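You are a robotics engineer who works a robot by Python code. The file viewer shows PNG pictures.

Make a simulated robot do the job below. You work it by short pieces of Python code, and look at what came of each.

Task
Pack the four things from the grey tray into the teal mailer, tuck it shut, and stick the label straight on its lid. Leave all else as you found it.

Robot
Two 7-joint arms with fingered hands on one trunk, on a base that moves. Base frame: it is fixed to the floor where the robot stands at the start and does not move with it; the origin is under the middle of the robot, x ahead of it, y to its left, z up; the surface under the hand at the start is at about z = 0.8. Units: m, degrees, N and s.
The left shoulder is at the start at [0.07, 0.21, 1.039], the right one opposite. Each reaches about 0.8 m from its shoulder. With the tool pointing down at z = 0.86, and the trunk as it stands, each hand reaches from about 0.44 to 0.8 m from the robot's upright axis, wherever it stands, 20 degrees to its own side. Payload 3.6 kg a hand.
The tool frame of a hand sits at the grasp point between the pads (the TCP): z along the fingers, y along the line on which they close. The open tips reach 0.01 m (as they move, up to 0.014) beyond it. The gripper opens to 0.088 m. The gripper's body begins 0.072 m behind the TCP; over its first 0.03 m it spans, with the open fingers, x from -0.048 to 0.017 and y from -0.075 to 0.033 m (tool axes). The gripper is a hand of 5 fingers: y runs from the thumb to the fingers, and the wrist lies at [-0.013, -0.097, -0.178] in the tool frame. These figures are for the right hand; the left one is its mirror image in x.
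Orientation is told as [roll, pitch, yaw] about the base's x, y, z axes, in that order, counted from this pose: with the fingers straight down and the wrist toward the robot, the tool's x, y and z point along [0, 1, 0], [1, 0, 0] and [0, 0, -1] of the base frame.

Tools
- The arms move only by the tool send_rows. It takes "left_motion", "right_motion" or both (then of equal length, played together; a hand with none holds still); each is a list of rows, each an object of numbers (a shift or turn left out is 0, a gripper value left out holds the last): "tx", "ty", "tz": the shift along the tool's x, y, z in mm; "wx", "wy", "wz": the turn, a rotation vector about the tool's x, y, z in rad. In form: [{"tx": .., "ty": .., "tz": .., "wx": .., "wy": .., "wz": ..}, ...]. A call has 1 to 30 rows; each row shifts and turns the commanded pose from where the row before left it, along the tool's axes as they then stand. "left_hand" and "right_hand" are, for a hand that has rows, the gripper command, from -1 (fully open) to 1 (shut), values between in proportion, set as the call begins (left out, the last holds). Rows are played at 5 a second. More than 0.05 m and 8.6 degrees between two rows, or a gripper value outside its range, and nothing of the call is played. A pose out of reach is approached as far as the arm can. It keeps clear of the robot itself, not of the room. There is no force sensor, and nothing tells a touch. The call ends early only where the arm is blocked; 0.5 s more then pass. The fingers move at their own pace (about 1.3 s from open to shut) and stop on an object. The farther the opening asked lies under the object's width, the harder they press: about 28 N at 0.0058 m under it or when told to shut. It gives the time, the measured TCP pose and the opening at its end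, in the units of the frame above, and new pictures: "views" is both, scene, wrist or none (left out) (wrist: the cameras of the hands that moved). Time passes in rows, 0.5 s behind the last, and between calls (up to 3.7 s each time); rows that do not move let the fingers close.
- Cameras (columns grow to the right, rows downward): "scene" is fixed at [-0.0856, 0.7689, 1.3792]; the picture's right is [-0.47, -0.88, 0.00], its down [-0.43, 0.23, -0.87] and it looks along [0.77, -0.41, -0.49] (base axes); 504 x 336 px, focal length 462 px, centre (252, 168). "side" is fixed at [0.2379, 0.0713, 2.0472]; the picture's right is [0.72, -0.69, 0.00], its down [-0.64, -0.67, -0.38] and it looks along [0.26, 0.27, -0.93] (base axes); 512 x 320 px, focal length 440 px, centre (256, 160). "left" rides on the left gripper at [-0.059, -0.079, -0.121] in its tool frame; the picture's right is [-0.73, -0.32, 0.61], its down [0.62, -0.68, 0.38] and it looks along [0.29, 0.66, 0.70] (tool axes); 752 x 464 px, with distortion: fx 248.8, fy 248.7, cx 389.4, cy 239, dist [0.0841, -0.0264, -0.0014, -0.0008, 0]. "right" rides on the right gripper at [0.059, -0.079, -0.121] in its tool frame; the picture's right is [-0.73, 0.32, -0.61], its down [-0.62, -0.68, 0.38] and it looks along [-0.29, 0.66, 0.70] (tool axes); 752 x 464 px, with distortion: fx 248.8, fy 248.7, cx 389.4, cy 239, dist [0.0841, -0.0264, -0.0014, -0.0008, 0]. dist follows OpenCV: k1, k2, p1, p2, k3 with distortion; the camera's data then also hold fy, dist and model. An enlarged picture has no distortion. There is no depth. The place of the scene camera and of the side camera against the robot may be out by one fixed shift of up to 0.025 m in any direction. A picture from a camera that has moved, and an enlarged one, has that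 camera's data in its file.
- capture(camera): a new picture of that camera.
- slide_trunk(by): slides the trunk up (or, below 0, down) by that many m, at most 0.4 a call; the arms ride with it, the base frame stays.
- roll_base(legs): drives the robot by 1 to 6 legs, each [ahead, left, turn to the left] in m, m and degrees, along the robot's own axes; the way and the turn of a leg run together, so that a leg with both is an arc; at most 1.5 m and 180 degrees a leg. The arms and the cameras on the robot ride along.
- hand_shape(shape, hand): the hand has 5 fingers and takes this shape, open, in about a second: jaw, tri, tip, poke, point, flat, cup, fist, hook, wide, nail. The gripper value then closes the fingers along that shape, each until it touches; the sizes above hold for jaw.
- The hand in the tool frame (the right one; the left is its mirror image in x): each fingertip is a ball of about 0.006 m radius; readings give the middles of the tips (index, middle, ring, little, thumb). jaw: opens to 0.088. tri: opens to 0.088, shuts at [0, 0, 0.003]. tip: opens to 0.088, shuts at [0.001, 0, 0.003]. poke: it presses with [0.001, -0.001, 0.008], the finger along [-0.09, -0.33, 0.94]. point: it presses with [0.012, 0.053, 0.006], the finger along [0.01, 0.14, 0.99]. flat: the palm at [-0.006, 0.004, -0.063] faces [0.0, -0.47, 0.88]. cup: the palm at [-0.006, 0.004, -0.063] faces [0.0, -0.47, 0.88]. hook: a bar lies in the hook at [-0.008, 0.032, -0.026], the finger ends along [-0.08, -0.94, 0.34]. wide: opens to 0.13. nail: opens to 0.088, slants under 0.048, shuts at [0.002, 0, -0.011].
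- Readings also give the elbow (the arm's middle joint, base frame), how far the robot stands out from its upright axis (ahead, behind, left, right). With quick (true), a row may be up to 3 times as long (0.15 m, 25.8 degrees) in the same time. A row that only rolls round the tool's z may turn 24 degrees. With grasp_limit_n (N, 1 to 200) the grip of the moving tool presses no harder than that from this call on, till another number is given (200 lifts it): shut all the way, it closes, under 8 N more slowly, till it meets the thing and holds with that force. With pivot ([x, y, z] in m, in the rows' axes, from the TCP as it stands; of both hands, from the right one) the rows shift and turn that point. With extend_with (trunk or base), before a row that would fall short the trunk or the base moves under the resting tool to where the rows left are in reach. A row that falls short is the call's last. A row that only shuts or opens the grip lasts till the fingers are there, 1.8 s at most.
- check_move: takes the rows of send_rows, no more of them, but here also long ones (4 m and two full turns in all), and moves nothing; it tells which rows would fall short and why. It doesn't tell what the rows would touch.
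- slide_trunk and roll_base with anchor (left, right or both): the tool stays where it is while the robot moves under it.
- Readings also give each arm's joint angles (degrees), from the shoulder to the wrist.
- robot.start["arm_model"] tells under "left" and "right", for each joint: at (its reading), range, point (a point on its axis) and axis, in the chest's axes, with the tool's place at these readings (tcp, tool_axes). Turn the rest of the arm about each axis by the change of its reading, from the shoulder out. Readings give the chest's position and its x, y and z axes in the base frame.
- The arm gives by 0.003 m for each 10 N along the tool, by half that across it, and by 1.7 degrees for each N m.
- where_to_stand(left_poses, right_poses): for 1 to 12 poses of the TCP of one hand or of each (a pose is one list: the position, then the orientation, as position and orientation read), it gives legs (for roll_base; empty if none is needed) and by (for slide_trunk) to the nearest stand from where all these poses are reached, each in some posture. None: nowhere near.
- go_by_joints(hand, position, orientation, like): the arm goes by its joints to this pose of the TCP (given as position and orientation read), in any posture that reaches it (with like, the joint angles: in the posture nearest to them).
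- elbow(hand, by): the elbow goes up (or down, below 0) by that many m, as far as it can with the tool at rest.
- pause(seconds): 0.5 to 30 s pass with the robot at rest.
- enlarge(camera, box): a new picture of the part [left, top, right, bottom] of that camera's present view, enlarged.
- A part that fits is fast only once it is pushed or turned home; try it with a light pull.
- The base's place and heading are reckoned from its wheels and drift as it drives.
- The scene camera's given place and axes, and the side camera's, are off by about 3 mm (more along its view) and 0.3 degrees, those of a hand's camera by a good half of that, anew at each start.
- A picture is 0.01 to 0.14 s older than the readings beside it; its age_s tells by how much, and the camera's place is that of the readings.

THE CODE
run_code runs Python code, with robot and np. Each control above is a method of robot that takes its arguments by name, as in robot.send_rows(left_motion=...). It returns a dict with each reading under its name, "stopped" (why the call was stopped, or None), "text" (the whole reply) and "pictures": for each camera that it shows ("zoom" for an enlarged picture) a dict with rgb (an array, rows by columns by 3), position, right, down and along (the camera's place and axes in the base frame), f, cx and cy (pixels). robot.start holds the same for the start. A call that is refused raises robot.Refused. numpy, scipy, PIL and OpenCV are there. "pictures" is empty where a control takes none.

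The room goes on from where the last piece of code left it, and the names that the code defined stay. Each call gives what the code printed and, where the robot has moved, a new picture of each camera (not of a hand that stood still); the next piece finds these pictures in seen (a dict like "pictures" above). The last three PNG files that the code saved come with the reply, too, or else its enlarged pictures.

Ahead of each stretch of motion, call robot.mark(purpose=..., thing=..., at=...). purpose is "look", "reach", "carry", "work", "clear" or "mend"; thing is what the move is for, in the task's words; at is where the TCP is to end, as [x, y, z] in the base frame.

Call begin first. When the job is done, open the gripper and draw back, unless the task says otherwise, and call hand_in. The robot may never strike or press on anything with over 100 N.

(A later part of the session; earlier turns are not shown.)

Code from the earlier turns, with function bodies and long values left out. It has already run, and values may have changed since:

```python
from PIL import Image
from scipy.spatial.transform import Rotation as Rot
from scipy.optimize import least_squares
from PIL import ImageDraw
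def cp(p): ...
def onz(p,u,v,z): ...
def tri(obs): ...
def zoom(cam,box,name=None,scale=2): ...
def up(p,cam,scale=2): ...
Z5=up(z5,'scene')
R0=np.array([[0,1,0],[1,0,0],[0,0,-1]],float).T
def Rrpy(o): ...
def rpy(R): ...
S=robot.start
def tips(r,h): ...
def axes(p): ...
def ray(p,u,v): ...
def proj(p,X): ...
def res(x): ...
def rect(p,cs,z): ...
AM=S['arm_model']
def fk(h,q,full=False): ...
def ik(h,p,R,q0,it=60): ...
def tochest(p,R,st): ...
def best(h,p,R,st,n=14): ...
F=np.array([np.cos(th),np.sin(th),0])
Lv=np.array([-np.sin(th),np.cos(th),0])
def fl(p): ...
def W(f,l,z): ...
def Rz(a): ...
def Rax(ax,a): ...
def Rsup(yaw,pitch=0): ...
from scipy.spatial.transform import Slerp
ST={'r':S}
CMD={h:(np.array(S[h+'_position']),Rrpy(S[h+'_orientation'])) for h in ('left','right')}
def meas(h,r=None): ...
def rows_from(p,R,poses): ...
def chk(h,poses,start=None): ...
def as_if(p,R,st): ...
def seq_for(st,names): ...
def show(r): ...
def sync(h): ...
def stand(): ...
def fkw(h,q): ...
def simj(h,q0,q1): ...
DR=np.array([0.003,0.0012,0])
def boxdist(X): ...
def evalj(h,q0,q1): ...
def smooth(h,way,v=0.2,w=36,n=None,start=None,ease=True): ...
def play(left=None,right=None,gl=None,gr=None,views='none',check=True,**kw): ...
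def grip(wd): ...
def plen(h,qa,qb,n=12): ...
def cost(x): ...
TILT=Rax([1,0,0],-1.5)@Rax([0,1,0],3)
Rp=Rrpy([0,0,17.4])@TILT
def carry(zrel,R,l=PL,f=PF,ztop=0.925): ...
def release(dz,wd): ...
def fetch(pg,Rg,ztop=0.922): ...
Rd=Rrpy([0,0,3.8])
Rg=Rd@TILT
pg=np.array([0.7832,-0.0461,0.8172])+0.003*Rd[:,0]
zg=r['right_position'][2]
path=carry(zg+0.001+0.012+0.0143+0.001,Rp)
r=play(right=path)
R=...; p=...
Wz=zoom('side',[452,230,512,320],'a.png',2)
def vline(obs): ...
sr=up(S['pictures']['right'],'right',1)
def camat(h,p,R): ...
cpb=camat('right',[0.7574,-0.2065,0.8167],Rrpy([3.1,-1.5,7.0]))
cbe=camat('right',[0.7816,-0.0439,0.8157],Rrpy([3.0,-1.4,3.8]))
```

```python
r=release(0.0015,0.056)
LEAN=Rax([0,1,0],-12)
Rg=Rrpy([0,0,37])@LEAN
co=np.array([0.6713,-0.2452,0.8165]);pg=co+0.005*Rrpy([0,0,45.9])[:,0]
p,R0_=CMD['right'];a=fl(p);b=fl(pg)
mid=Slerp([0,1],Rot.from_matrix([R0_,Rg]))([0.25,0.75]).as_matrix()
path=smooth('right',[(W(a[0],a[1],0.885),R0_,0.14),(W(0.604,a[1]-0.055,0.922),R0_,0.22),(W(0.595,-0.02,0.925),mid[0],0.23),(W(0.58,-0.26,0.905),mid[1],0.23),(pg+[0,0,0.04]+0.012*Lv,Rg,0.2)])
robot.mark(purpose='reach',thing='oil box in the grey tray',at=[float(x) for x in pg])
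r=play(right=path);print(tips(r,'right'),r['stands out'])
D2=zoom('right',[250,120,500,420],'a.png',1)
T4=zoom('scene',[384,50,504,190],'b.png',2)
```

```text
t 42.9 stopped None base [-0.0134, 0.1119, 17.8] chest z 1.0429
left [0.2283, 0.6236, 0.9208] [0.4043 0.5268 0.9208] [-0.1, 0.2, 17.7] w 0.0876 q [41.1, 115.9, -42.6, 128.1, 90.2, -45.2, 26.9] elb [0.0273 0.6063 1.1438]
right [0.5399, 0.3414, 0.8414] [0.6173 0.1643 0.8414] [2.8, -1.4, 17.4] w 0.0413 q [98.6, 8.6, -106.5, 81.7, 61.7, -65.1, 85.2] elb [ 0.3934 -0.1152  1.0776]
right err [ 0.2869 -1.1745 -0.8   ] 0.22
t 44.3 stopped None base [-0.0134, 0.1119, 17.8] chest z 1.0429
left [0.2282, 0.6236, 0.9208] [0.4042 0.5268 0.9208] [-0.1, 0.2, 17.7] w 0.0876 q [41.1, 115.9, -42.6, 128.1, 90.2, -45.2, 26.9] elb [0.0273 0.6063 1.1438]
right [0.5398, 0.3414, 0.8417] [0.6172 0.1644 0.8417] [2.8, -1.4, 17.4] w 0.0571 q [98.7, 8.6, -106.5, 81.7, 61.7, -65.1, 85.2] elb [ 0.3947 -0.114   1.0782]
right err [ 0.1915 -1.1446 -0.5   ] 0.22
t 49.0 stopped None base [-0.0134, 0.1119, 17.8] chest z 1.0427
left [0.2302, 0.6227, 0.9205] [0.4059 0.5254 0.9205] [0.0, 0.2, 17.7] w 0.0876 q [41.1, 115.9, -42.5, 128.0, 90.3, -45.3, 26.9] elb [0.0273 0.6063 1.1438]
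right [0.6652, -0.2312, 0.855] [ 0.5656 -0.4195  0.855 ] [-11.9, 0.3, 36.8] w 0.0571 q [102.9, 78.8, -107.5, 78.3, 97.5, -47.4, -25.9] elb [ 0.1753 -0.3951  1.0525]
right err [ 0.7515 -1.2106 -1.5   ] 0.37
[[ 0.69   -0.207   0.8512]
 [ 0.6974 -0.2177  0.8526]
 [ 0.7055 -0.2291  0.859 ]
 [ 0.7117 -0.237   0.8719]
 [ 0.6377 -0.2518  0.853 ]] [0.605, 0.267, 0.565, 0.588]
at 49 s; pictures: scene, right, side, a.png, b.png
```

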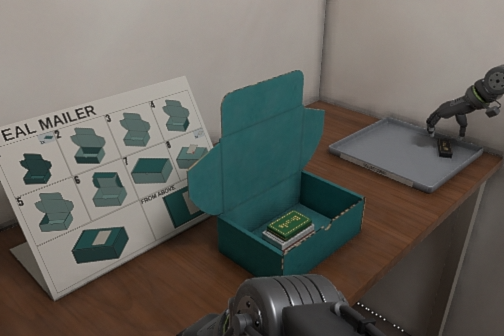

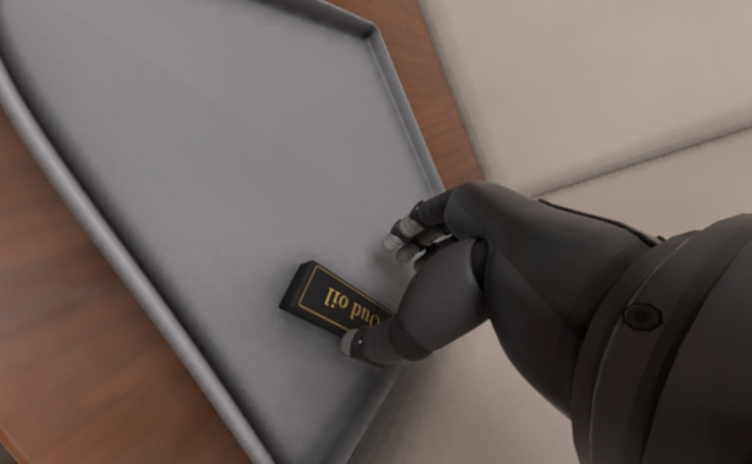

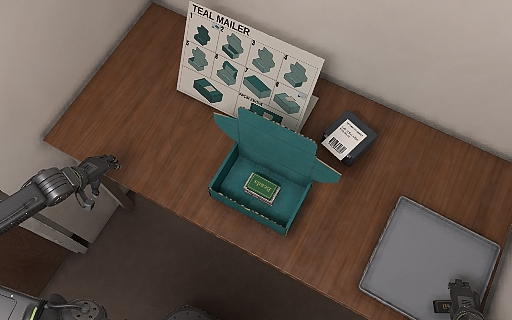

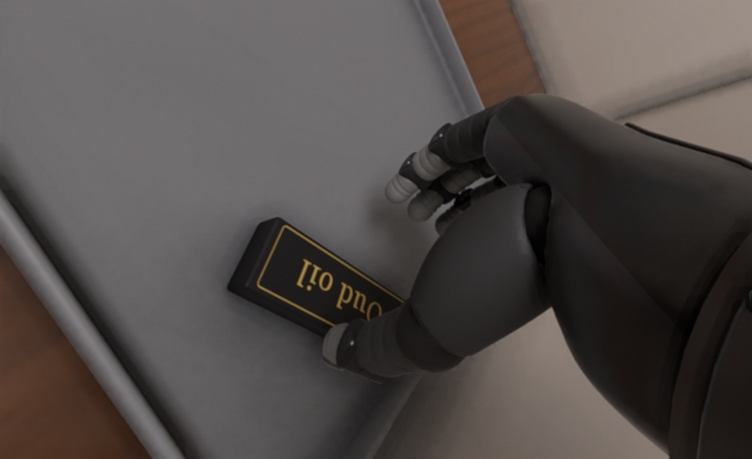

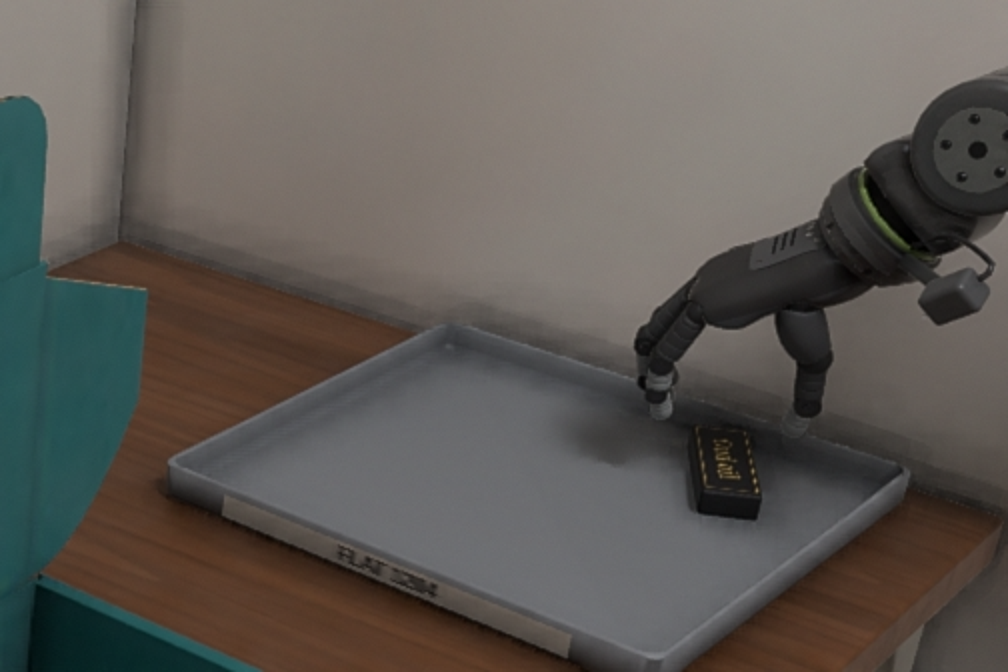

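```python
LEAN=Rax([0,1,0],-11)
Rg=Rrpy([0,0,43])@LEAN;pg=co+0.003*Rrpy([0,0,45.9])[:,0]+[0,0,0.0008]
r=play(right=smooth('right',[(pg+[0,0,0.012],Rg,0.1),(pg,Rg,0.05)]));print(tips(r,'right'),r['stands out'])
r=play(right=[(pg,Rg)],gr=1,grasp_limit_n=10,check=False);print(tips(r,'right'))
D2=zoom('right',[250,120,500,420],'a.png',1)
T4=zoom('scene',[415,120,475,165],'b.png',2)
```

```text
t 50.3 stopped None base [-0.0134, 0.1119, 17.8] chest z 1.0427
left [0.2302, 0.6227, 0.9206] [0.4059 0.5254 0.9206] [0.0, 0.2, 17.7] w 0.0876 q [41.1, 115.9, -42.5, 128.0, 90.3, -45.3, 26.9] elb [0.0273 0.6063 1.1438]
right [0.6687, -0.2427, 0.8171] [ 0.5655 -0.4316  0.8171] [-11.1, 0.0, 42.9] w 0.0571 q [95.4, 76.8, -106.4, 70.7, 110.7, -44.0, -43.7] elb [ 0.1885 -0.3916  1.0424]
right err [-0.3019  0.5267 -0.2   ] 0.14
[[ 0.6908 -0.2159  0.8135]
 [ 0.6993 -0.2258  0.8148]
 [ 0.7085 -0.2364  0.821 ]
 [ 0.7157 -0.2437  0.8337]
 [ 0.6435 -0.2661  0.815 ]] [0.606, 0.267, 0.565, 0.614]
t 52.3 stopped None base [-0.0134, 0.1119, 17.8] chest z 1.0427
left [0.2302, 0.6227, 0.9205] [0.4059 0.5254 0.9205] [0.0, 0.2, 17.7] w 0.0876 q [41.1, 115.9, -42.5, 128.0, 90.3, -45.3, 26.9] elb [0.0273 0.6063 1.1438]
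right [0.6686, -0.2428, 0.8169] [ 0.5654 -0.4316  0.8169] [-11.1, 0.1, 42.7] w 0.0251 q [95.4, 76.9, -106.4, 70.7, 110.7, -44.0, -43.6] elb [ 0.1885 -0.3916  1.0424]
right err [-0.4273  0.4611 -0.4   ] 0.33
[[ 0.6782 -0.2276  0.8132]
 [ 0.6876 -0.2385  0.8149]
 [ 0.6966 -0.2481  0.8208]
 [ 0.7002 -0.2593  0.8339]
 [ 0.6514 -0.2579  0.8151]]
at 52 s; pictures: scene, right, side, a.png, b.png
```

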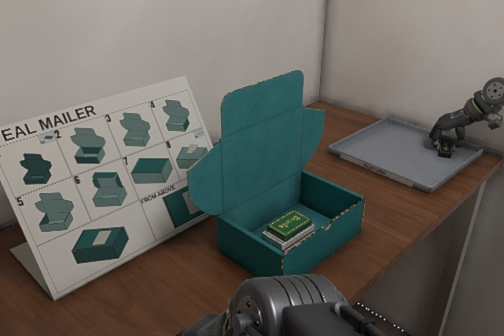

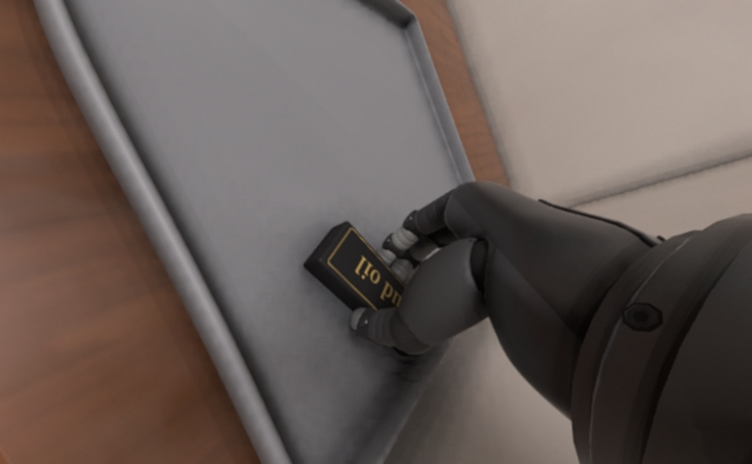

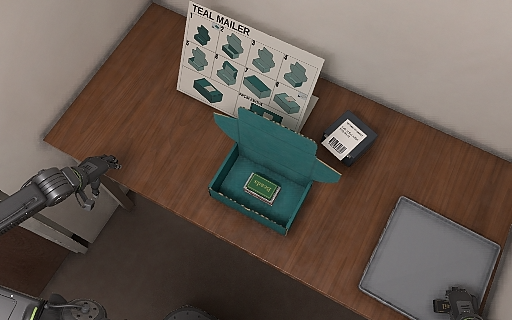

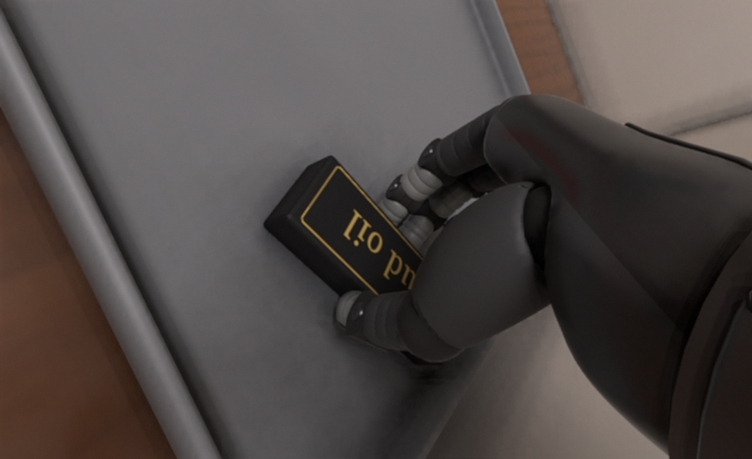

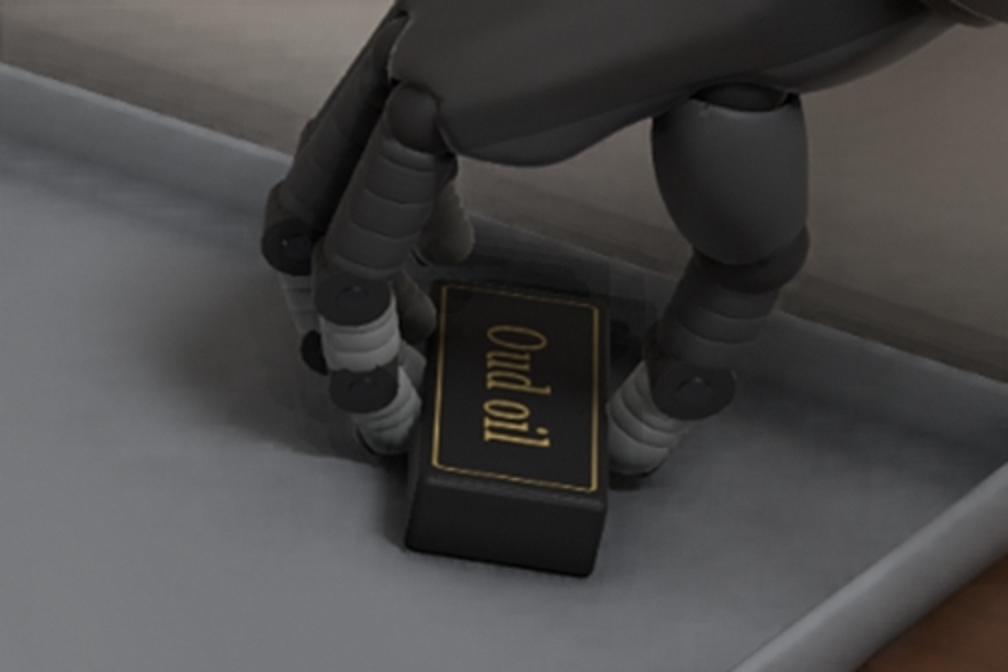

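```python
THING='oil box'
Rq=Rrpy([0,0,18.8])@LEAN
path=carry(0.8605,Rq,ztop=0.928)
robot.mark(purpose='carry',thing='oil box into the teal mailer',at=[float(x) for x in path[-1][0]])
r=play(right=path);print(tips(r,'right'))
T4=zoom('scene',[230,140,380,270],'b.png',2)
```

```text
t 58.2 stopped None base [-0.0134, 0.1119, 17.8] chest z 1.0374
left [0.2284, 0.6242, 0.9205] [0.4046 0.5273 0.9205] [-0.1, 0.2, 17.7] w 0.0876 q [41.1, 116.1, -41.7, 127.8, 91.2, -45.8, 26.4] elb [0.0272 0.6065 1.1386]
right [0.5386, 0.3418, 0.8591] [0.6162 0.1651 0.8591] [-10.8, 0.0, 18.9] w 0.0239 q [106.6, -0.9, -114.3, 73.9, 73.3, -70.1, 76.0] elb [ 0.3856 -0.0663  1.1148]
right err [-0.834 -0.404 -1.4  ] 0.22
[[0.5536 0.3501 0.8551]
 [0.5567 0.338  0.8574]
 [0.5621 0.3257 0.863 ]
 [0.5609 0.3139 0.8759]
 [0.5168 0.3332 0.8558]]
at 58 s; pictures: scene, right, side, b.png
```

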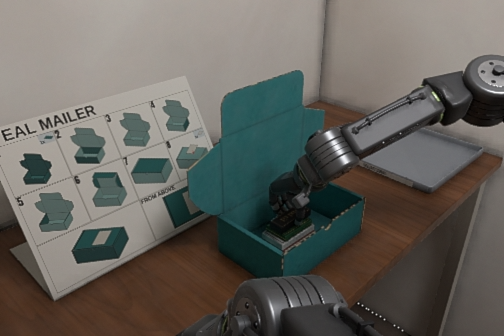

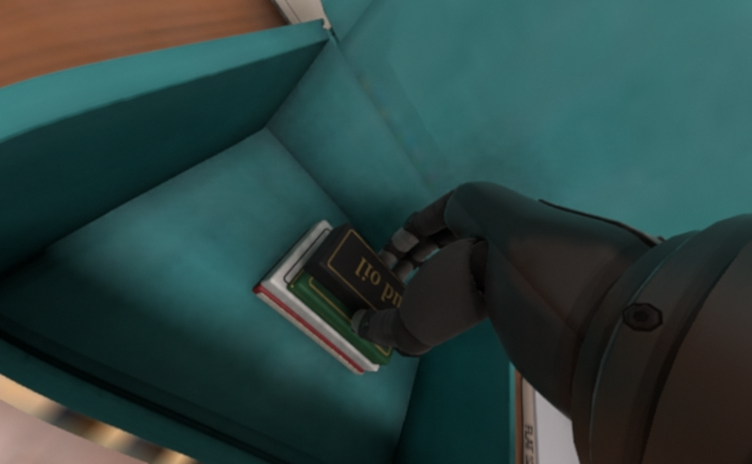

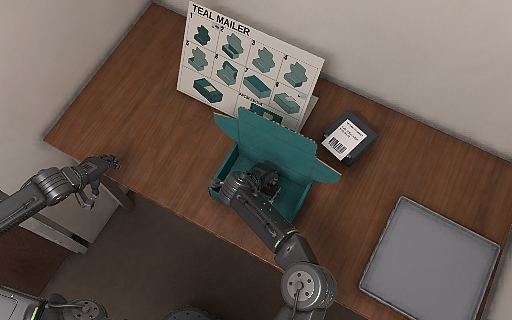

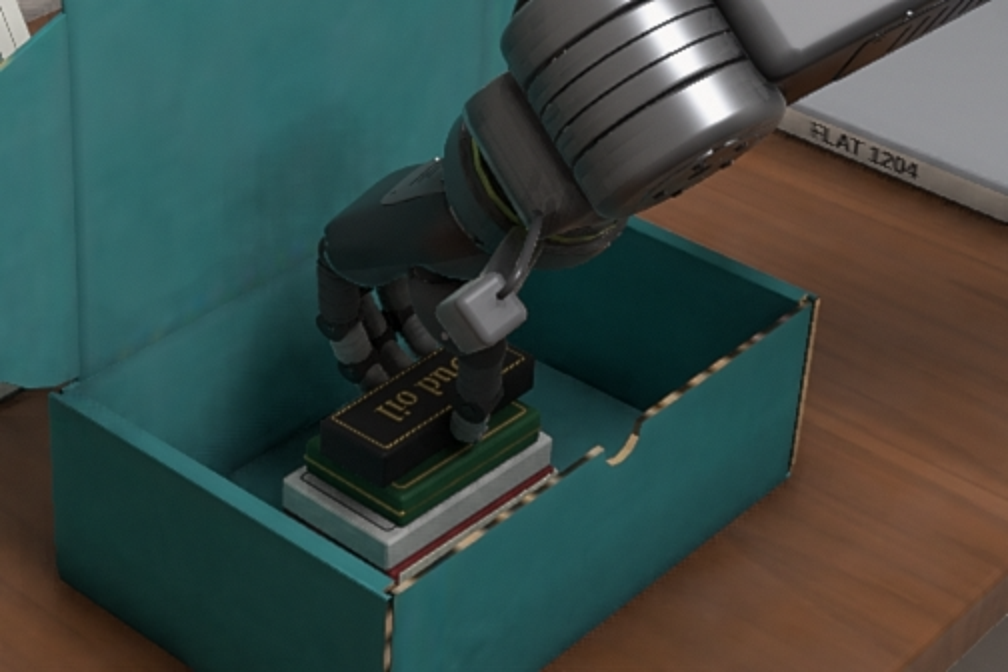

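```python
M1=zoom('scene',[175,60,335,225],'a.png',3)
M2=zoom('side',[205,98,350,190],'b.png',3)
def onf(p,u,v,f):
    o,d=ray(p,u,v);return fl(o+d*(f-o@F)/(d@F))
for nm,uv in (('flapTL',(356,120)),('flapTL2',(385,88)),('flapTR',(560,28)),('flapTR2',(583,40)),('lidL',(350,221)),('lidR',(586,135)),('wL root',(350,233)),('wL tip',(258,312)),('wL2',(262,385)),('wL3',(300,422)),('wL4',(335,434)),('wL5',(358,428))): print(nm,onf(Z5,*uv,0.686))
```

```text
flapTL [0.686  0.2692 1.103 ]
flapTL2 [0.686  0.2455 1.1167]
flapTR [0.686  0.0842 1.1182]
flapTR2 [0.686  0.0586 1.1043]
lidL [0.686  0.2766 1.0402]
lidR [0.686  0.0488 1.0319]
wL root [0.686  0.2769 1.0322]
wL tip [0.686  0.3501 1.0063]
wL2 [0.686  0.3512 0.9564]
wL3 [0.686  0.3241 0.9165]
wL4 [0.686  0.2959 0.8934]
wL5 [0.686  0.2758 0.8884]
at 58 s; pictures: a.png, b.png
```

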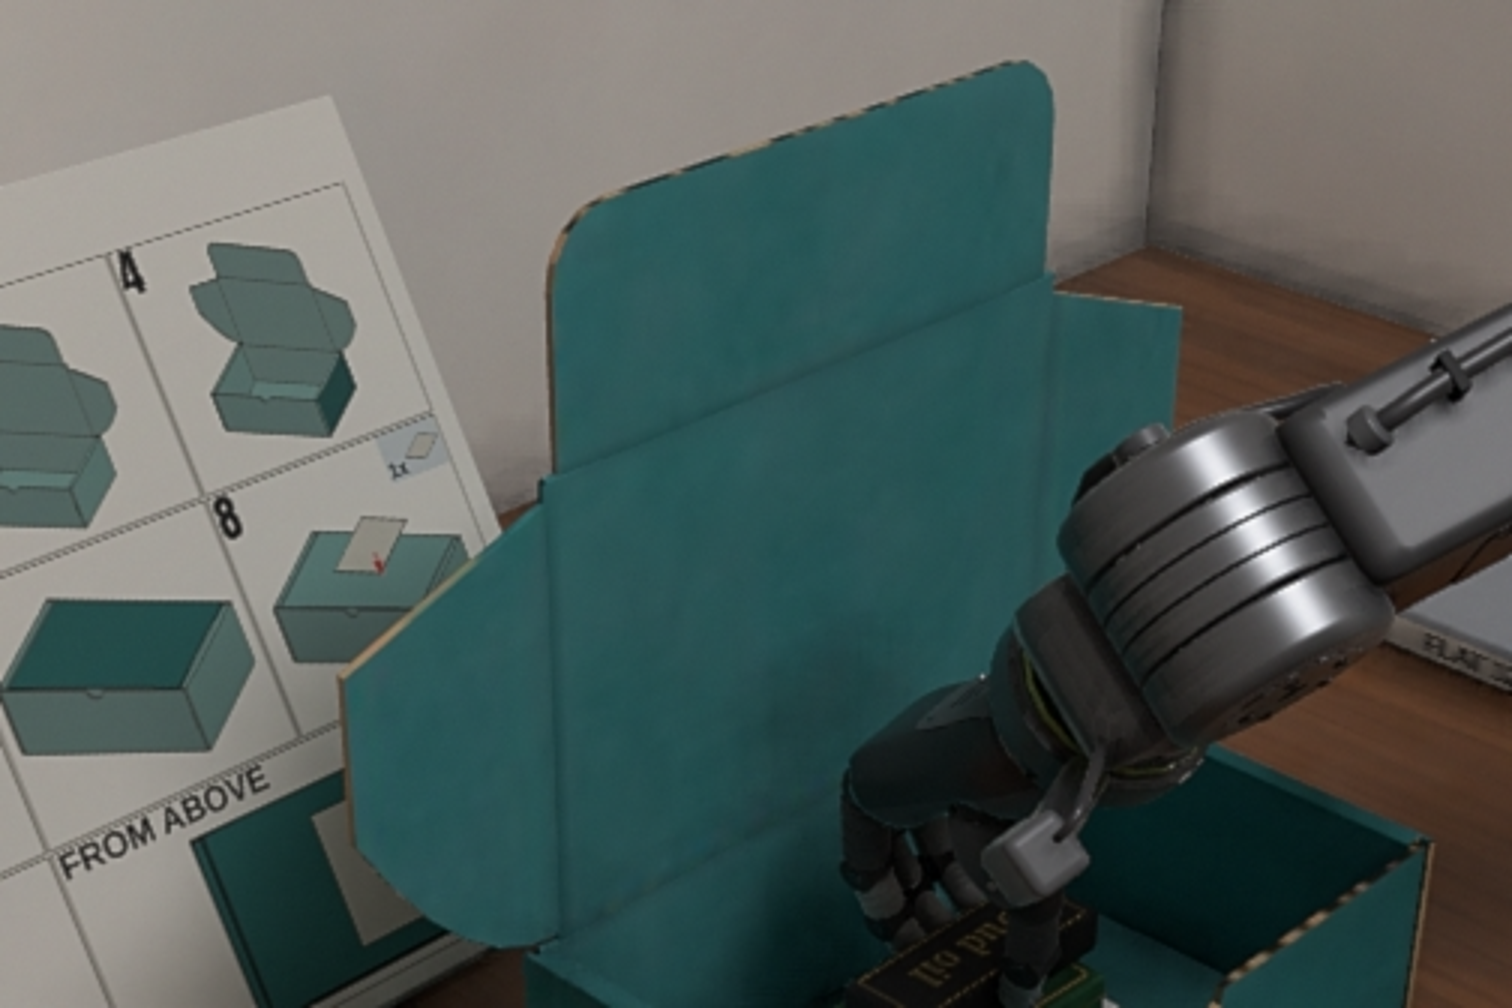

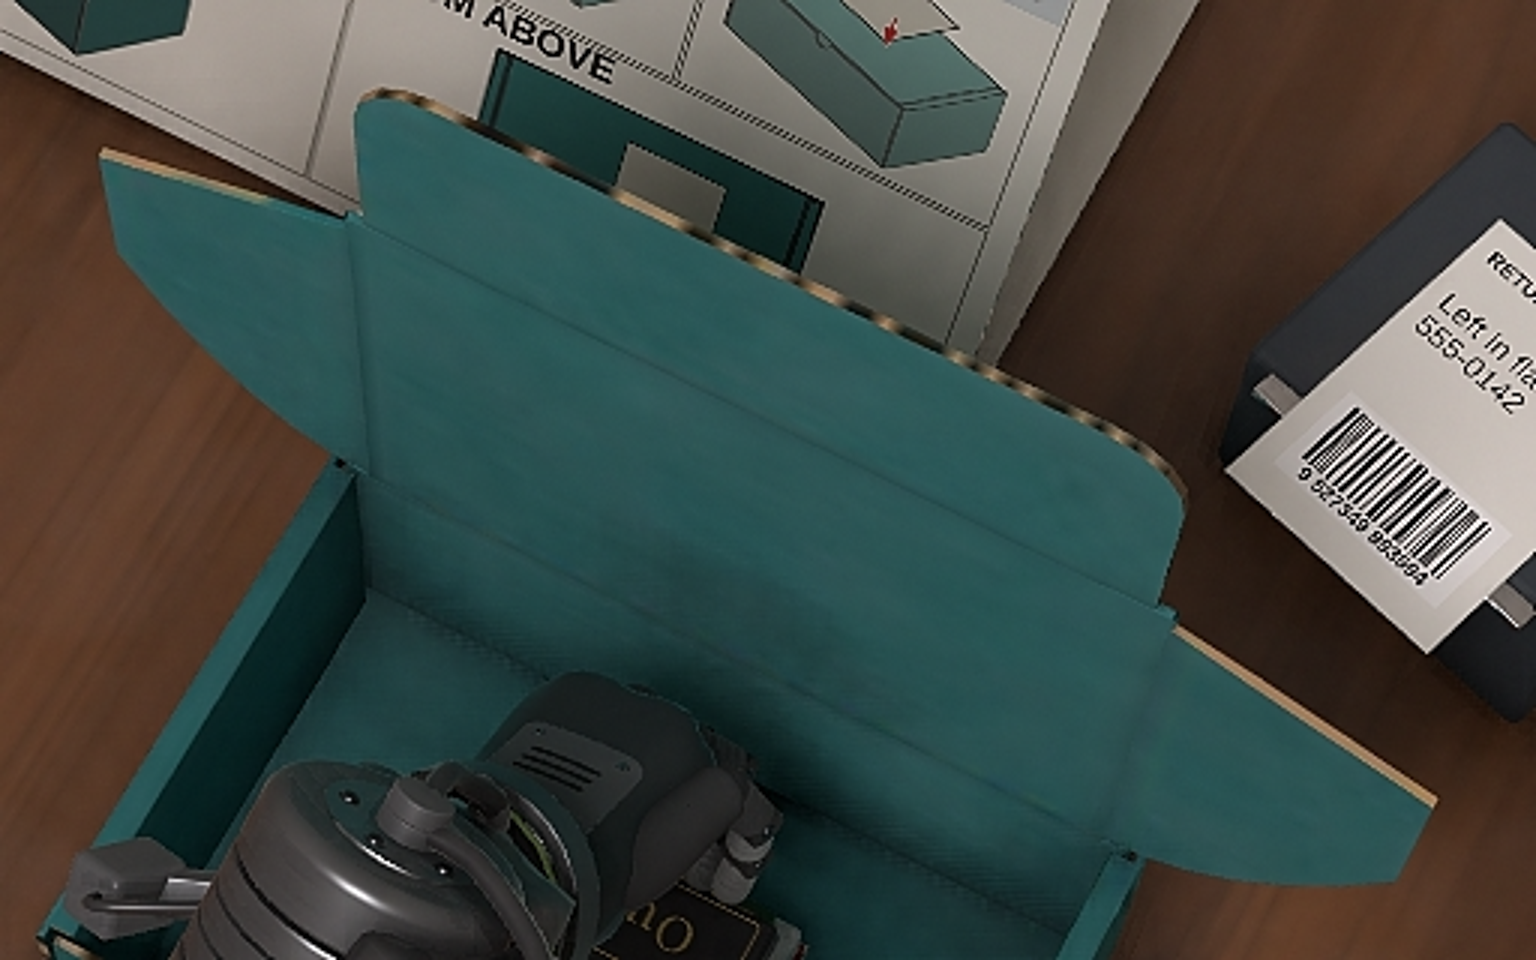

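```python
CF,CZ=0.6865,1.0395
def Rt(pitch=0,yaw=0,roll=0): return Rz(17.4+yaw)@Rax([0,1,0],pitch)@Rax([1,0,0],roll)@R0
def flap_pt(phi,d,off=0.0,l=0.14):
    a=np.radians(phi);return W(CF-d*np.sin(a)+off*np.cos(a),l,CZ+d*np.cos(a)+off*np.sin(a))
def track(h,path,q,st=None,verbose=True):
    st=st or stand();rg=np.array(AM[h]['range']);q=np.array(q,float);out=[]
    for p,R in path:
        pc,Rc=tochest(p,R,st)
        for k in range(6):
            T,RT,P,AX=fk(h,q,True);J=np.vstack([np.cross(AX,T-P).T,AX.T]);n=np.linalg.svd(J)[2][-1]
            g=1/np.maximum(q-rg[:,0],1)**2-1/np.maximum(rg[:,1]-q,1)**2
            q=q+n*np.clip(1500*(n@g),-2,2)
            q,e=ik(h,pc,Rc,np.clip(q,rg[:,0],rg[:,1]),15)
        out.append((np.round(q),round(e,4),round(float(np.min(np.minimum(q-rg[:,0],rg[:,1]-q))))))
    return out
LF=0.135
way=[(W(0.61,0.16,0.91),Rt(-3,0,-8)),(W(0.60,0.15,1.04),Rt(-20)),(W(0.63,LF,1.135),Rt(-22)),(W(0.6865,LF,1.14),Rt(-18)),(flap_pt(0,0.06,l=LF),Rt(-15))]+[(flap_pt(ph,0.059,l=LF),Rt(-15-ph*60/90)) for ph in (15,30,50,70,90)]
for zt in (1.04,1.12,1.2):
    s=list(stand());s[3]=zt
    print(zt)
    for o in track('right',way,ST['r']['right_joint angles'],s): print('  ',*o)
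    print(chk('right',[(p-[0,0,zt-1.04],R) for p,R in way],start=(CMD['right'][0],CMD['right'][1]))[:300])
```

```text
1.04
   [ 117.    0. -119.   79.   80.  -66.   81.] 0.0001 15
   [ 134.    8. -118.   94.   73.  -62.   93.] 0.0 19
   [ 137.    8. -115.   79.   82.  -62.   75.] 0.0 19
   [ 129.    1. -113.   55.   89.  -62.   57.] 0.0 19
   [ 126.    3. -114.   59.   88.  -62.   60.] 0.0 19
   [ 131.    7. -117.   76.   73.  -58.   79.] 0.0001 23
   [ 132.    9. -119.   89.   56.  -60.   97.] 0.0001 21
   [ 134.    8. -125.  101.   37.  -68.  117.] 0.0001 13
   [ 136.   -1. -137.  106.   26.  -79.  139.] 0.0002 2
   [ 138.  -12. -147.  104.   25.  -81.  151.] 0.0383 0
right hand would fall short: row 10 (row 10: joint 3, 6 at its end (1 is at the shoulder); short by 0.012 m and 8.0 degrees; another posture of the arm reaches the last pose; with extend_with the robot looks for a place from which the rows are in reach)
right fingertips at the last pose, as now bent
1.12
   [ 107.   -0. -121.   79.   70.  -65.   87.] 0.0001 16
   [ 125.    8. -120.   99.   60.  -64.  104.] 0.0001 17
   [ 131.   10. -117.   89.   70.  -61.   88.] 0.0 20
   [ 124.    5. -115.   69.   78.  -59.   71.] 0.0 22
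   [ 120.    6. -115.   70.   76.  -59.   72.] 0.0 22
   [ 123.    9. -118.   84.   60.  -59.   91.] 0.0001 22
   [ 124.   10. -121.   94.   44.  -64.  107.] 0.0 17
   [ 126.    4. -131.  103.   29.  -73.  128.] 0.0002 8
   [ 131.  -11. -147.  105.   26.  -81.  152.] 0.0067 0
   [ 146.  -23. -147.  115.   39.  -81.  172.] 0.1108 0
right hand would fall short: row 10 (row 10: joint 3, 6 at its end (1 is at the shoulder); short by 0.024 m and 15.0 degrees; another posture of the arm reaches the last pose; with extend_with the robot looks for a place from which the rows are in reach)
right fingertips at the last pose, as now ben
1.2
   [  96.   -2. -122.   75.   59.  -63.   91.] 0.0001 18
   [ 114.    7. -122.  100.   48.  -66.  112.] 0.0001 15
   [ 123.   10. -119.   95.   58.  -62.   99.] 0.0 19
   [ 117.    7. -117.   76.   66.  -57.   82.] 0.0001 24
   [ 112.    7. -116.   75.   65.  -57.   82.] 0.0001 24
   [ 113.    9. -118.   87.   48.  -61.   99.] 0.0001 20
   [ 114.    9. -123.   95.   33.  -67.  114.] 0.0 14
   [ 115.    3. -133.  101.   20.  -79.  132.] 0.0002 2
   [ 118.   -9. -147.   98.   19.  -81.  149.] 0.035 0
   [ 121.  -23. -147.   89.   34.  -81.  147.] 0.1178 0
right hand would fall short: row 9, 10 (row 9: joint 3, 6 at its end (1 is at the shoulder); short by 0.013 m and 7.0 degrees; another posture of the arm reaches the last pose; with extend_with the robot looks for a place from which the rows are in reach)
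right fingertips at the last pose, as now be
at 58 s; pictures: scene, side
```

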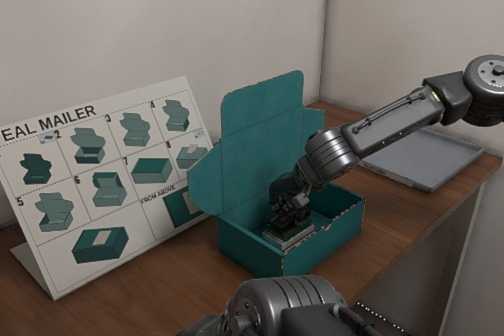

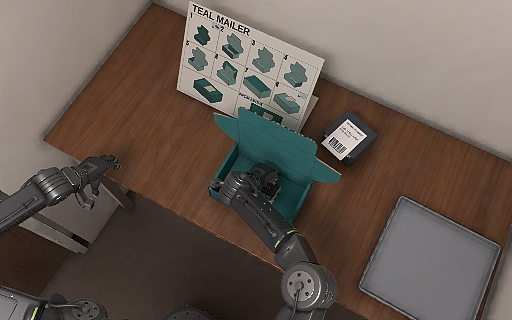

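```python
def Rl(pitch,lean): return Rt(pitch)@Rax([0,1,0],lean)
def fing_pose(phi,d,R,yoff,l=LF):
    return flap_pt(phi,d,0.0078,l)-R@np.array([-0.004,yoff,0.003])
for lean in (20,30):
    way=[(W(0.61,0.16,0.91),Rl(-3,-6)),(W(0.60,0.15,1.04),Rl(-18,lean*.4)),(W(0.63,LF,1.135),Rl(-20,lean)),(W(0.6865,LF,1.14),Rl(-15,lean)),(flap_pt(0,0.06,l=LF),Rl(-12,lean))]+[(flap_pt(ph,0.059,l=LF),Rl(-12-ph*60/90,lean)) for ph in (15,30,50,70,90)]
    way+=[(fing_pose(ph,0.056,Rl(pt,lean),0.049),Rl(pt,lean)) for ph,pt in ((100,-68),(120,-62),(140,-58))]
    print(lean)
    for o in track('right',way,ST['r']['right_joint angles']): print('  ',*o)
    print(chk('right',way)[:300])
```

```text
20
   [ 117.    2. -118.   80.   79.  -65.   81.] 0.0001 16
   [ 130.   14. -114.   96.   71.  -59.   94.] 0.0 22
   [ 130.   20. -106.   85.   80.  -52.   80.] 0.0 29
   [ 124.   12. -103.   62.   91.  -54.   61.] 0.0 27
   [ 121.   13. -103.   65.   89.  -53.   63.] 0.0 28
   [ 123.   19. -107.   81.   72.  -47.   81.] 0.0001 34
   [ 123.   22. -109.   93.   51.  -48.   98.] 0.0001 33
   [ 118.   26. -107.  105.   23.  -57.  112.] 0.0001 24
   [ 108.   27. -106.  111.   -1.  -66.  117.] 0.0 15
   [  96.   28. -104.  110.  -25.  -71.  117.] 0.0001 10
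   [ 85.  29. -98. 114. -28. -73. 111.] 0.0001 8
   [ 78.  29. -90. 114. -23. -70. 104.] 0.0001 11
   [ 72.  29. -83. 112. -20. -66.  99.] 0.0 15
every row is in reach
right fingertips at the last pose, as now bent (base frame): [[0.554, 0.323, 0.975], [0.561, 0.312, 0.971], [0.567, 0.299, 0.971], [0.565, 0.283, 0.97], [0.536, 0.313, 0.94]]
30
   [ 117.    2. -118.   80.   79.  -65.   81.] 0.0001 16
   [ 129.   17. -113.   97.   69.  -57.   96.] 0.0 24
   [ 127.   26. -103.   89.   77.  -45.   84.] 0.0001 36
   [ 121.   17. -100.   66.   92.  -47.   64.] 0.0 34
   [ 117.   19. -100.   69.   89.  -47.   66.] 0.0 34
   [ 119.   24. -104.   84.   70.  -40.   84.] 0.0001 41
   [ 117.   28. -103.   95.   46.  -42.  100.] 0.0001 39
   [108.  31. -99. 105.  17. -49. 112.] 0.0001 32
   [ 97.  33. -95. 110.  -8. -54. 116.] 0.0001 27
   [ 84.  33. -91. 109. -34. -55. 118.] 0.0 26
   [ 76.  34. -88. 113. -35. -57. 114.] 0.0 24
   [ 73.  34. -85. 114. -28. -56. 110.] 0.0001 25
   [ 70.  33. -82. 112. -24. -54. 107.] 0.0001 27
every row is in reach
right fingertips at the last pose, as now bent (base frame): [[0.553, 0.322, 0.975], [0.561, 0.313, 0.971], [0.569, 0.301, 0.969], [0.57, 0.284, 0.966], [0.536, 0.313, 0.94]]
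at 58 s; pictures: scene, side
```

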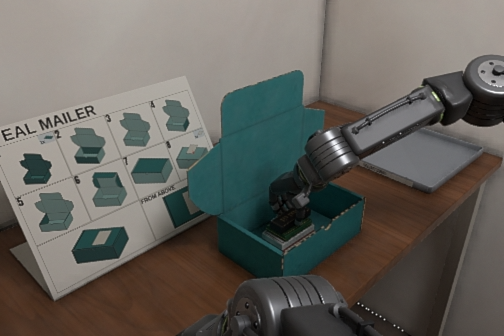

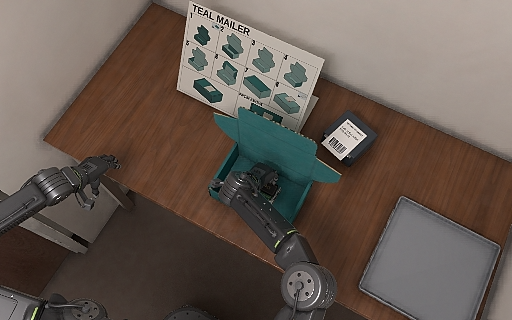

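```python
r=release(0.0,0.048)
LN=25;LF=0.145
p,R=CMD['right']
way=[(p+[0,0,0.035],R,0.13),(W(0.603,0.155,1.02),Rl(-12,6),0.22),(W(0.625,LF,1.125),Rl(-16,20),0.22),(W(0.675,LF,1.146),Rl(-12,LN),0.18),(W(0.6865,LF,1.125),Rl(-10,LN),0.12),(flap_pt(0,0.061,l=LF),Rl(-10,LN),0.08)]
path=smooth('right',way)
ft=np.array([[0.005,0.031,0.003],[-0.009,0.031,0.003],[-0.023,0.031,0],[-0.036,0.03,-0.012],[0,-0.031,0.003]])
for p,R in path: X=np.array([fl(x) for x in p+ft@R.T]);print(fl(p),'fingers f',X[:4,0].max().round(3),X[:4,0].min().round(3),'zmin',X[:4,2].min().round(3))
robot.mark(purpose='reach',thing='front flap of the mailer',at=[float(x) for x in path[-1][0]])
r=play(right=path);print(np.array([fl(x) for x in tips(r,'right')]))
M1=zoom('scene',[175,30,375,290],'a.png',2)
```

```text
t 59.5 stopped None base [-0.0134, 0.1119, 17.8] chest z 1.0374
left [0.2284, 0.6241, 0.9205] [0.4046 0.5272 0.9205] [-0.1, 0.2, 17.7] w 0.0876 q [41.1, 116.1, -41.7, 127.8, 91.2, -45.8, 26.5] elb [0.0272 0.6065 1.1386]
right [0.5384, 0.3416, 0.8592] [0.6159 0.165  0.8592] [-10.8, 0.0, 18.9] w 0.0499 q [106.6, -0.8, -114.3, 74.0, 73.3, -70.1, 76.0] elb [ 0.3856 -0.0663  1.1148]
right err [-1.0847 -0.5351 -1.3   ] 0.22
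[0.617  0.1655 0.8682] fingers f 0.649 0.648 zmin 0.864
[0.617  0.1655 0.8921] fingers f 0.649 0.648 zmin 0.888
[0.6144 0.1638 0.9254] fingers f 0.646 0.644 zmin 0.924
[0.6082 0.1595 0.9667] fingers f 0.639 0.637 zmin 0.968
[0.6034 0.1556 1.0094] fingers f 0.635 0.631 zmin 1.012
[0.6049 0.1531 1.052 ] fingers f 0.636 0.633 zmin 1.055
[0.6133 0.1492 1.0963] fingers f 0.645 0.642 zmin 1.098
[0.6259 0.1448 1.1261] fingers f 0.658 0.655 zmin 1.127
[0.6586 0.1444 1.1424] fingers f 0.691 0.689 zmin 1.141
[0.6811 0.145  1.1409] fingers f 0.713 0.711 zmin 1.137
[0.6865 0.145  1.1197] fingers f 0.719 0.717 zmin 1.115
[0.6865 0.145  1.1053] fingers f 0.719 0.717 zmin 1.101
[0.6865 0.145  1.1005] fingers f 0.719 0.717 zmin 1.096
t 62.8 stopped None base [-0.0134, 0.1119, 17.8] chest z 1.0393
left [0.2285, 0.624, 0.9206] [0.4046 0.5271 0.9206] [-0.1, 0.2, 17.7] w 0.0876 q [41.0, 116.1, -42.1, 128.0, 90.7, -45.4, 26.7] elb [0.0236 0.6066 1.1451]
right [0.6119, 0.3444, 1.0985] [0.6869 0.1457 1.0985] [24.8, -10.0, 17.2] w 0.0499 q [114.1, 14.3, -92.9, 64.3, 84.4, -56.3, 63.5] elb [ 0.367  -0.1448  1.1616]
right err [ 0.3893  0.6573 -2.    ] 0.31
[[0.7167 0.1503 1.102 ]
 [0.7182 0.1395 1.0958]
 [0.718  0.1238 1.0934]
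 [0.7191 0.1088 1.098 ]
 [0.6573 0.1468 1.0903]]
at 63 s; pictures: scene, right, side, a.png
```

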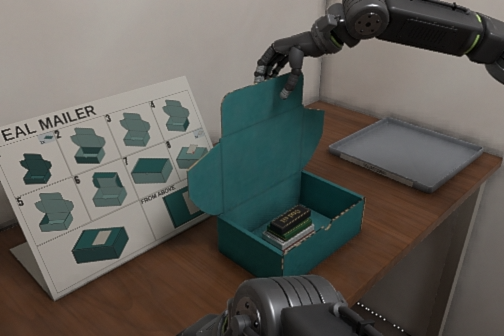

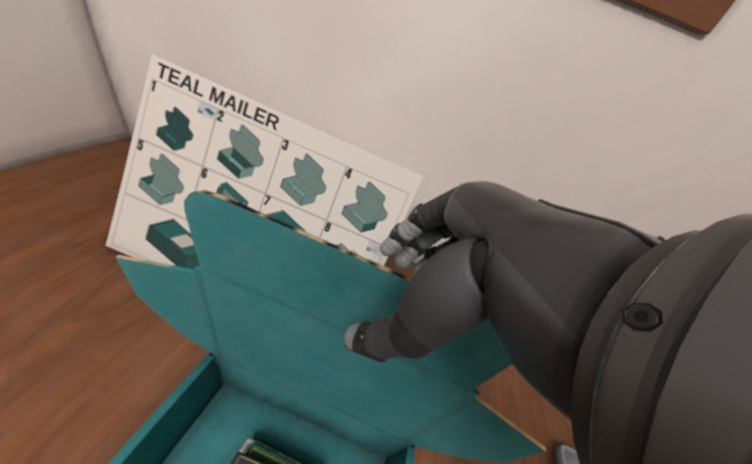

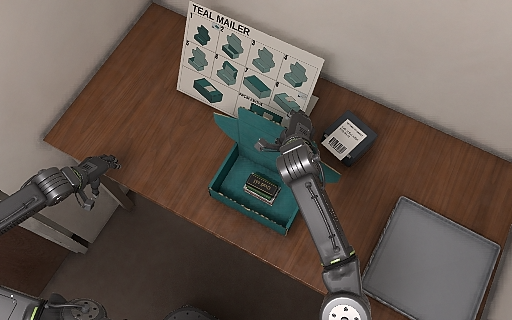

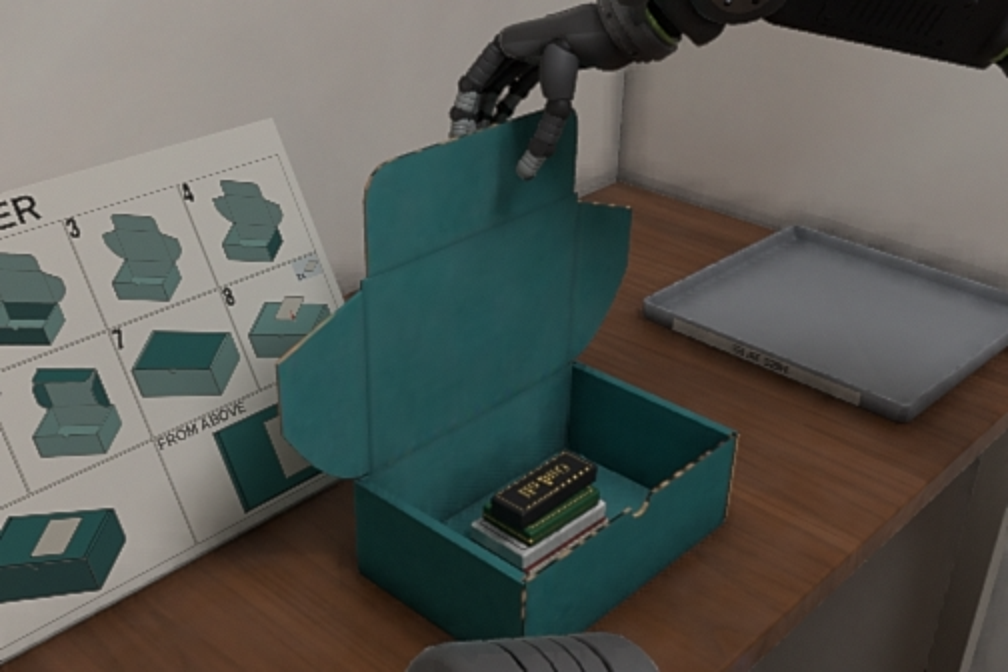

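```python
BOX=dict(f=0.6865,l=0.163,yaw=0.0,z=0.886)
LL,FLN=0.1535,0.078
def bx(P,B=None):
    B=B or BOX;P=np.atleast_2d(np.array(P,float));M=Rz(17.4+B['yaw'])
    return W(B['f'],B['l'],B['z'])+P@M.T
def model(th,ph,wl,wr,B=None):
    """th: lid closing angle from upright; ph, wl, wr: folds from flat"""
    t=np.radians(th);s=np.array([-np.sin(t),0,np.cos(t)]);n=np.array([-np.cos(t),0,-np.sin(t)]);l=np.array([0,1.,0])
    out={}
    out['rim']=[[0.0015,0.1237,0],[-0.1575,0.1237,0],[-0.1575,-0.1237,0],[0.0015,-0.1237,0],[0.0015,0.1237,0]]
    out['base']=[[0.0015,0.1237,0],[0.0015,0.1237,-0.083],[-0.1575,0.1237,-0.083],[-0.1575,0.1237,0],[-0.1575,0.1237,-0.083],[-0.1575,-0.1237,-0.083],[-0.1575,-0.1237,0]]
    out['lid']=[0.1125*l,0.1125*l+LL*s,-0.1125*l+LL*s,-0.1125*l]
    d=np.cos(np.radians(ph))*s+np.sin(np.radians(ph))*n
    out['flap']=[LL*s+y*l+x*d for y,x in ((.109,0),(.107,.063),(.1,.074),(.087,FLN),(-.087,FLN),(-.1,.074),(-.107,.063),(-.109,0))]
    for nm,sg,a in (('wl',1,wl),('wr',-1,wr)):
        e=np.cos(np.radians(a))*sg*l+np.sin(np.radians(a))*n
        out[nm]=[sg*0.1105*l+ss*s+w*e for ss,w in ((.146,.002),(.12,.077),(.071,.077),(.031,.051),(.008,.022),(.003,.002))]
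    return {k:bx(v,B) for k,v in out.items()}
def overlay(p,m,name,extra=None):
    im=Image.fromarray(p['rgb']).copy();d=ImageDraw.Draw(im)
    for k,v in m.items():
        uv=proj(p,v);d.line([tuple(x) for x in uv],fill={'flap':'yellow','lid':'red','wl':'magenta','wr':'magenta'}.get(k,'white'),width=1)
    if extra is not None:
        for u,v in proj(p,extra): d.ellipse([u-3,v-3,u+3,v+3],outline='lime')
    im.save(name)
def pinch_pose(ph,d=0.0575):
    R=Rl(-10-ph*62/90,LN);return flap_pt(ph,d,l=LF)-R@np.array([0,0,0.003])*1.0+0.0013*Lv,R
print(fl(pinch_pose(0)[0]),fl(CMD['right'][0]))
robot.mark(purpose='work',thing='front flap of the mailer',at=[float(x) for x in pinch_pose(90)[0]])
r=play(right=[CMD['right']],gr=1,grasp_limit_n=8,check=False)
print(np.array([fl(x) for x in tips(r,'right')]))
if r['right_width']<0.006:
    r=play(right=smooth('right',[pinch_pose(a) for a in (10,20,30,40,50)],v=0.06,w=30))
M1=zoom('scene',[175,30,375,290],None,2);overlay(M1,model(0,50,0,0),'a.png')
```

```text
[0.686  0.145  1.0997] [0.6865 0.145  1.1005]
t 65.1 stopped None base [-0.0134, 0.1119, 17.8] chest z 1.0393
left [0.2285, 0.624, 0.9205] [0.4046 0.5271 0.9205] [-0.1, 0.2, 17.7] w 0.0876 q [41.0, 116.1, -42.1, 128.0, 90.7, -45.4, 26.7] elb [0.0236 0.6066 1.1451]
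right [0.6117, 0.3446, 1.0981] [0.6868 0.1459 1.0981] [24.8, -9.9, 17.4] w 0.0 q [114.1, 14.3, -92.9, 64.3, 84.5, -56.3, 63.4] elb [ 0.367  -0.1448  1.1616]
right err [ 0.2583  0.908  -2.4   ] 0.22
[[0.6885 0.1511 1.0976]
 [0.6901 0.1392 1.0916]
 [0.6891 0.1252 1.088 ]
 [0.6895 0.1084 1.0922]
 [0.6776 0.147  1.095 ]]
t 67.1 stopped None base [-0.0134, 0.1119, 17.8] chest z 1.0417
left [0.2271, 0.622, 0.9218] [0.4027 0.5256 0.9218] [-0.1, 0.1, 17.7] w 0.0876 q [40.9, 116.0, -42.4, 128.0, 90.3, -45.1, 26.9] elb [0.0263 0.6041 1.1426]
right [0.5639, 0.3284, 1.0858] [0.6363 0.1447 1.0858] [24.9, -44.7, 17.9] w 0.0 q [111.5, 27.8, -100.3, 104.8, 21.6, -54.4, 109.3] elb [ 0.3565 -0.2158  1.1405]
right err [-4.2475 -0.2887  7.3986] 0.51
at 67 s; pictures: scene, right, side, a.png
```

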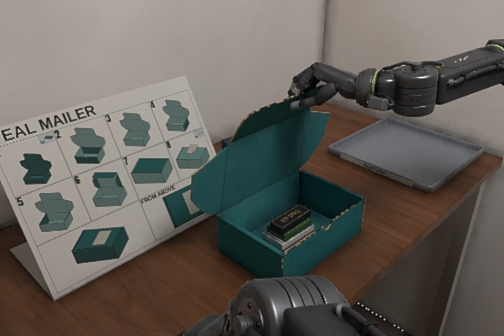

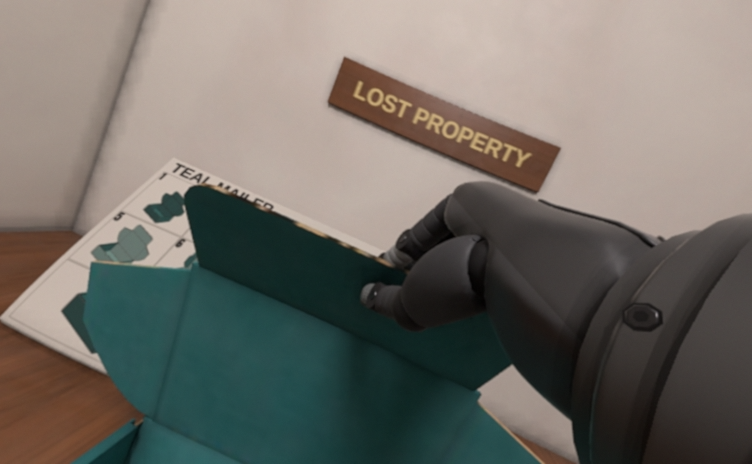

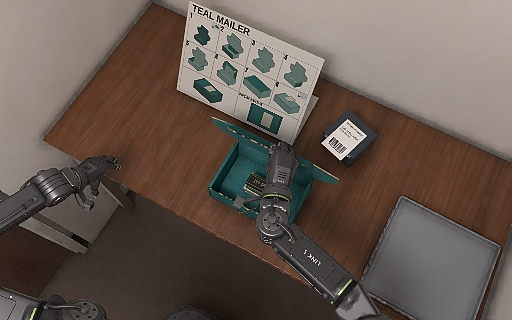

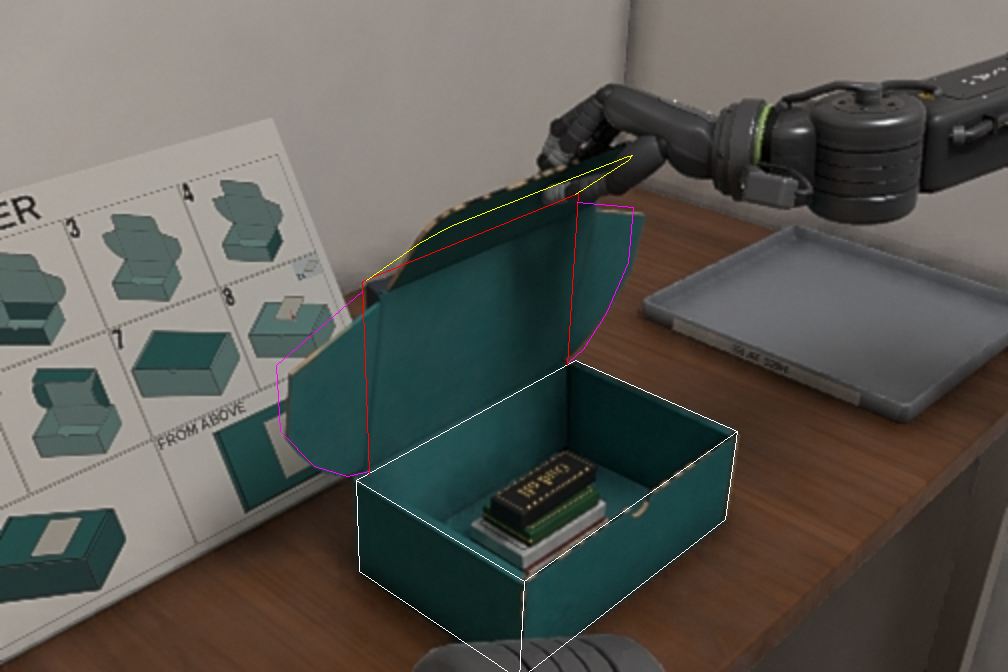

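```python
r=robot.capture(camera='right');print({k:v for k,v in r.items() if k not in('pictures',)})
HR=zoom('right',[60,150,520,464],None,2)
M2=zoom('side',[195,98,350,245],None,2)
def fit(obs,x0,free):
    """obs: (pic,u,v,part,index)"""
    x0=dict(x0)
    def f(v):
        x=dict(x0);x.update(zip(free,v));B=dict(f=x['f'],l=x['l'],yaw=x['yaw'],z=BOX['z'])
        m=model(x['th'],x['ph'],x['wl'],x['wr'],B);out=[]
        for p,u,vv,k,i in obs:
            o,d=ray(p,u,vv);out+=list(np.cross(m[k][i]-o,d)*1000)
        return out
    s=least_squares(f,[x0[k] for k in free],x_scale=[0.001 if k in('f','l') else 1 for k in free])
    x0.update(zip(free,[round(float(v),4) for v in s.x]));print(x0,'rms mm',round(float(np.sqrt(np.mean(s.fun**2))),2));return x0
X0=dict(f=0.6865,l=0.163,yaw=0,th=0,ph=0,wl=0,wr=0)
X=fit([(M1,379,294,'lid',1),(M1,289,375,'wl',1),(M1,644,212,'wr',1),(M1,440,213,'flap',2)],X0,['th','ph'])
overlay(HR,model(X['th'],X['ph'],0,0),'a.png',tips(ST['r'],'right'));overlay(M1,model(X['th'],X['ph'],0,0),'b.png',tips(ST['r'],'right'));overlay(M2,model(X['th'],X['ph'],0,0),'c.png')
```

```text
{'stopped': None, 'text': 'taken', 'taken': ''}
{'f': 0.6865, 'l': 0.163, 'yaw': 0, 'th': 6.1782, 'ph': 27.7655, 'wl': 0, 'wr': 0} rms mm 0.91
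at 67 s; pictures: a.png, b.png, c.png
```

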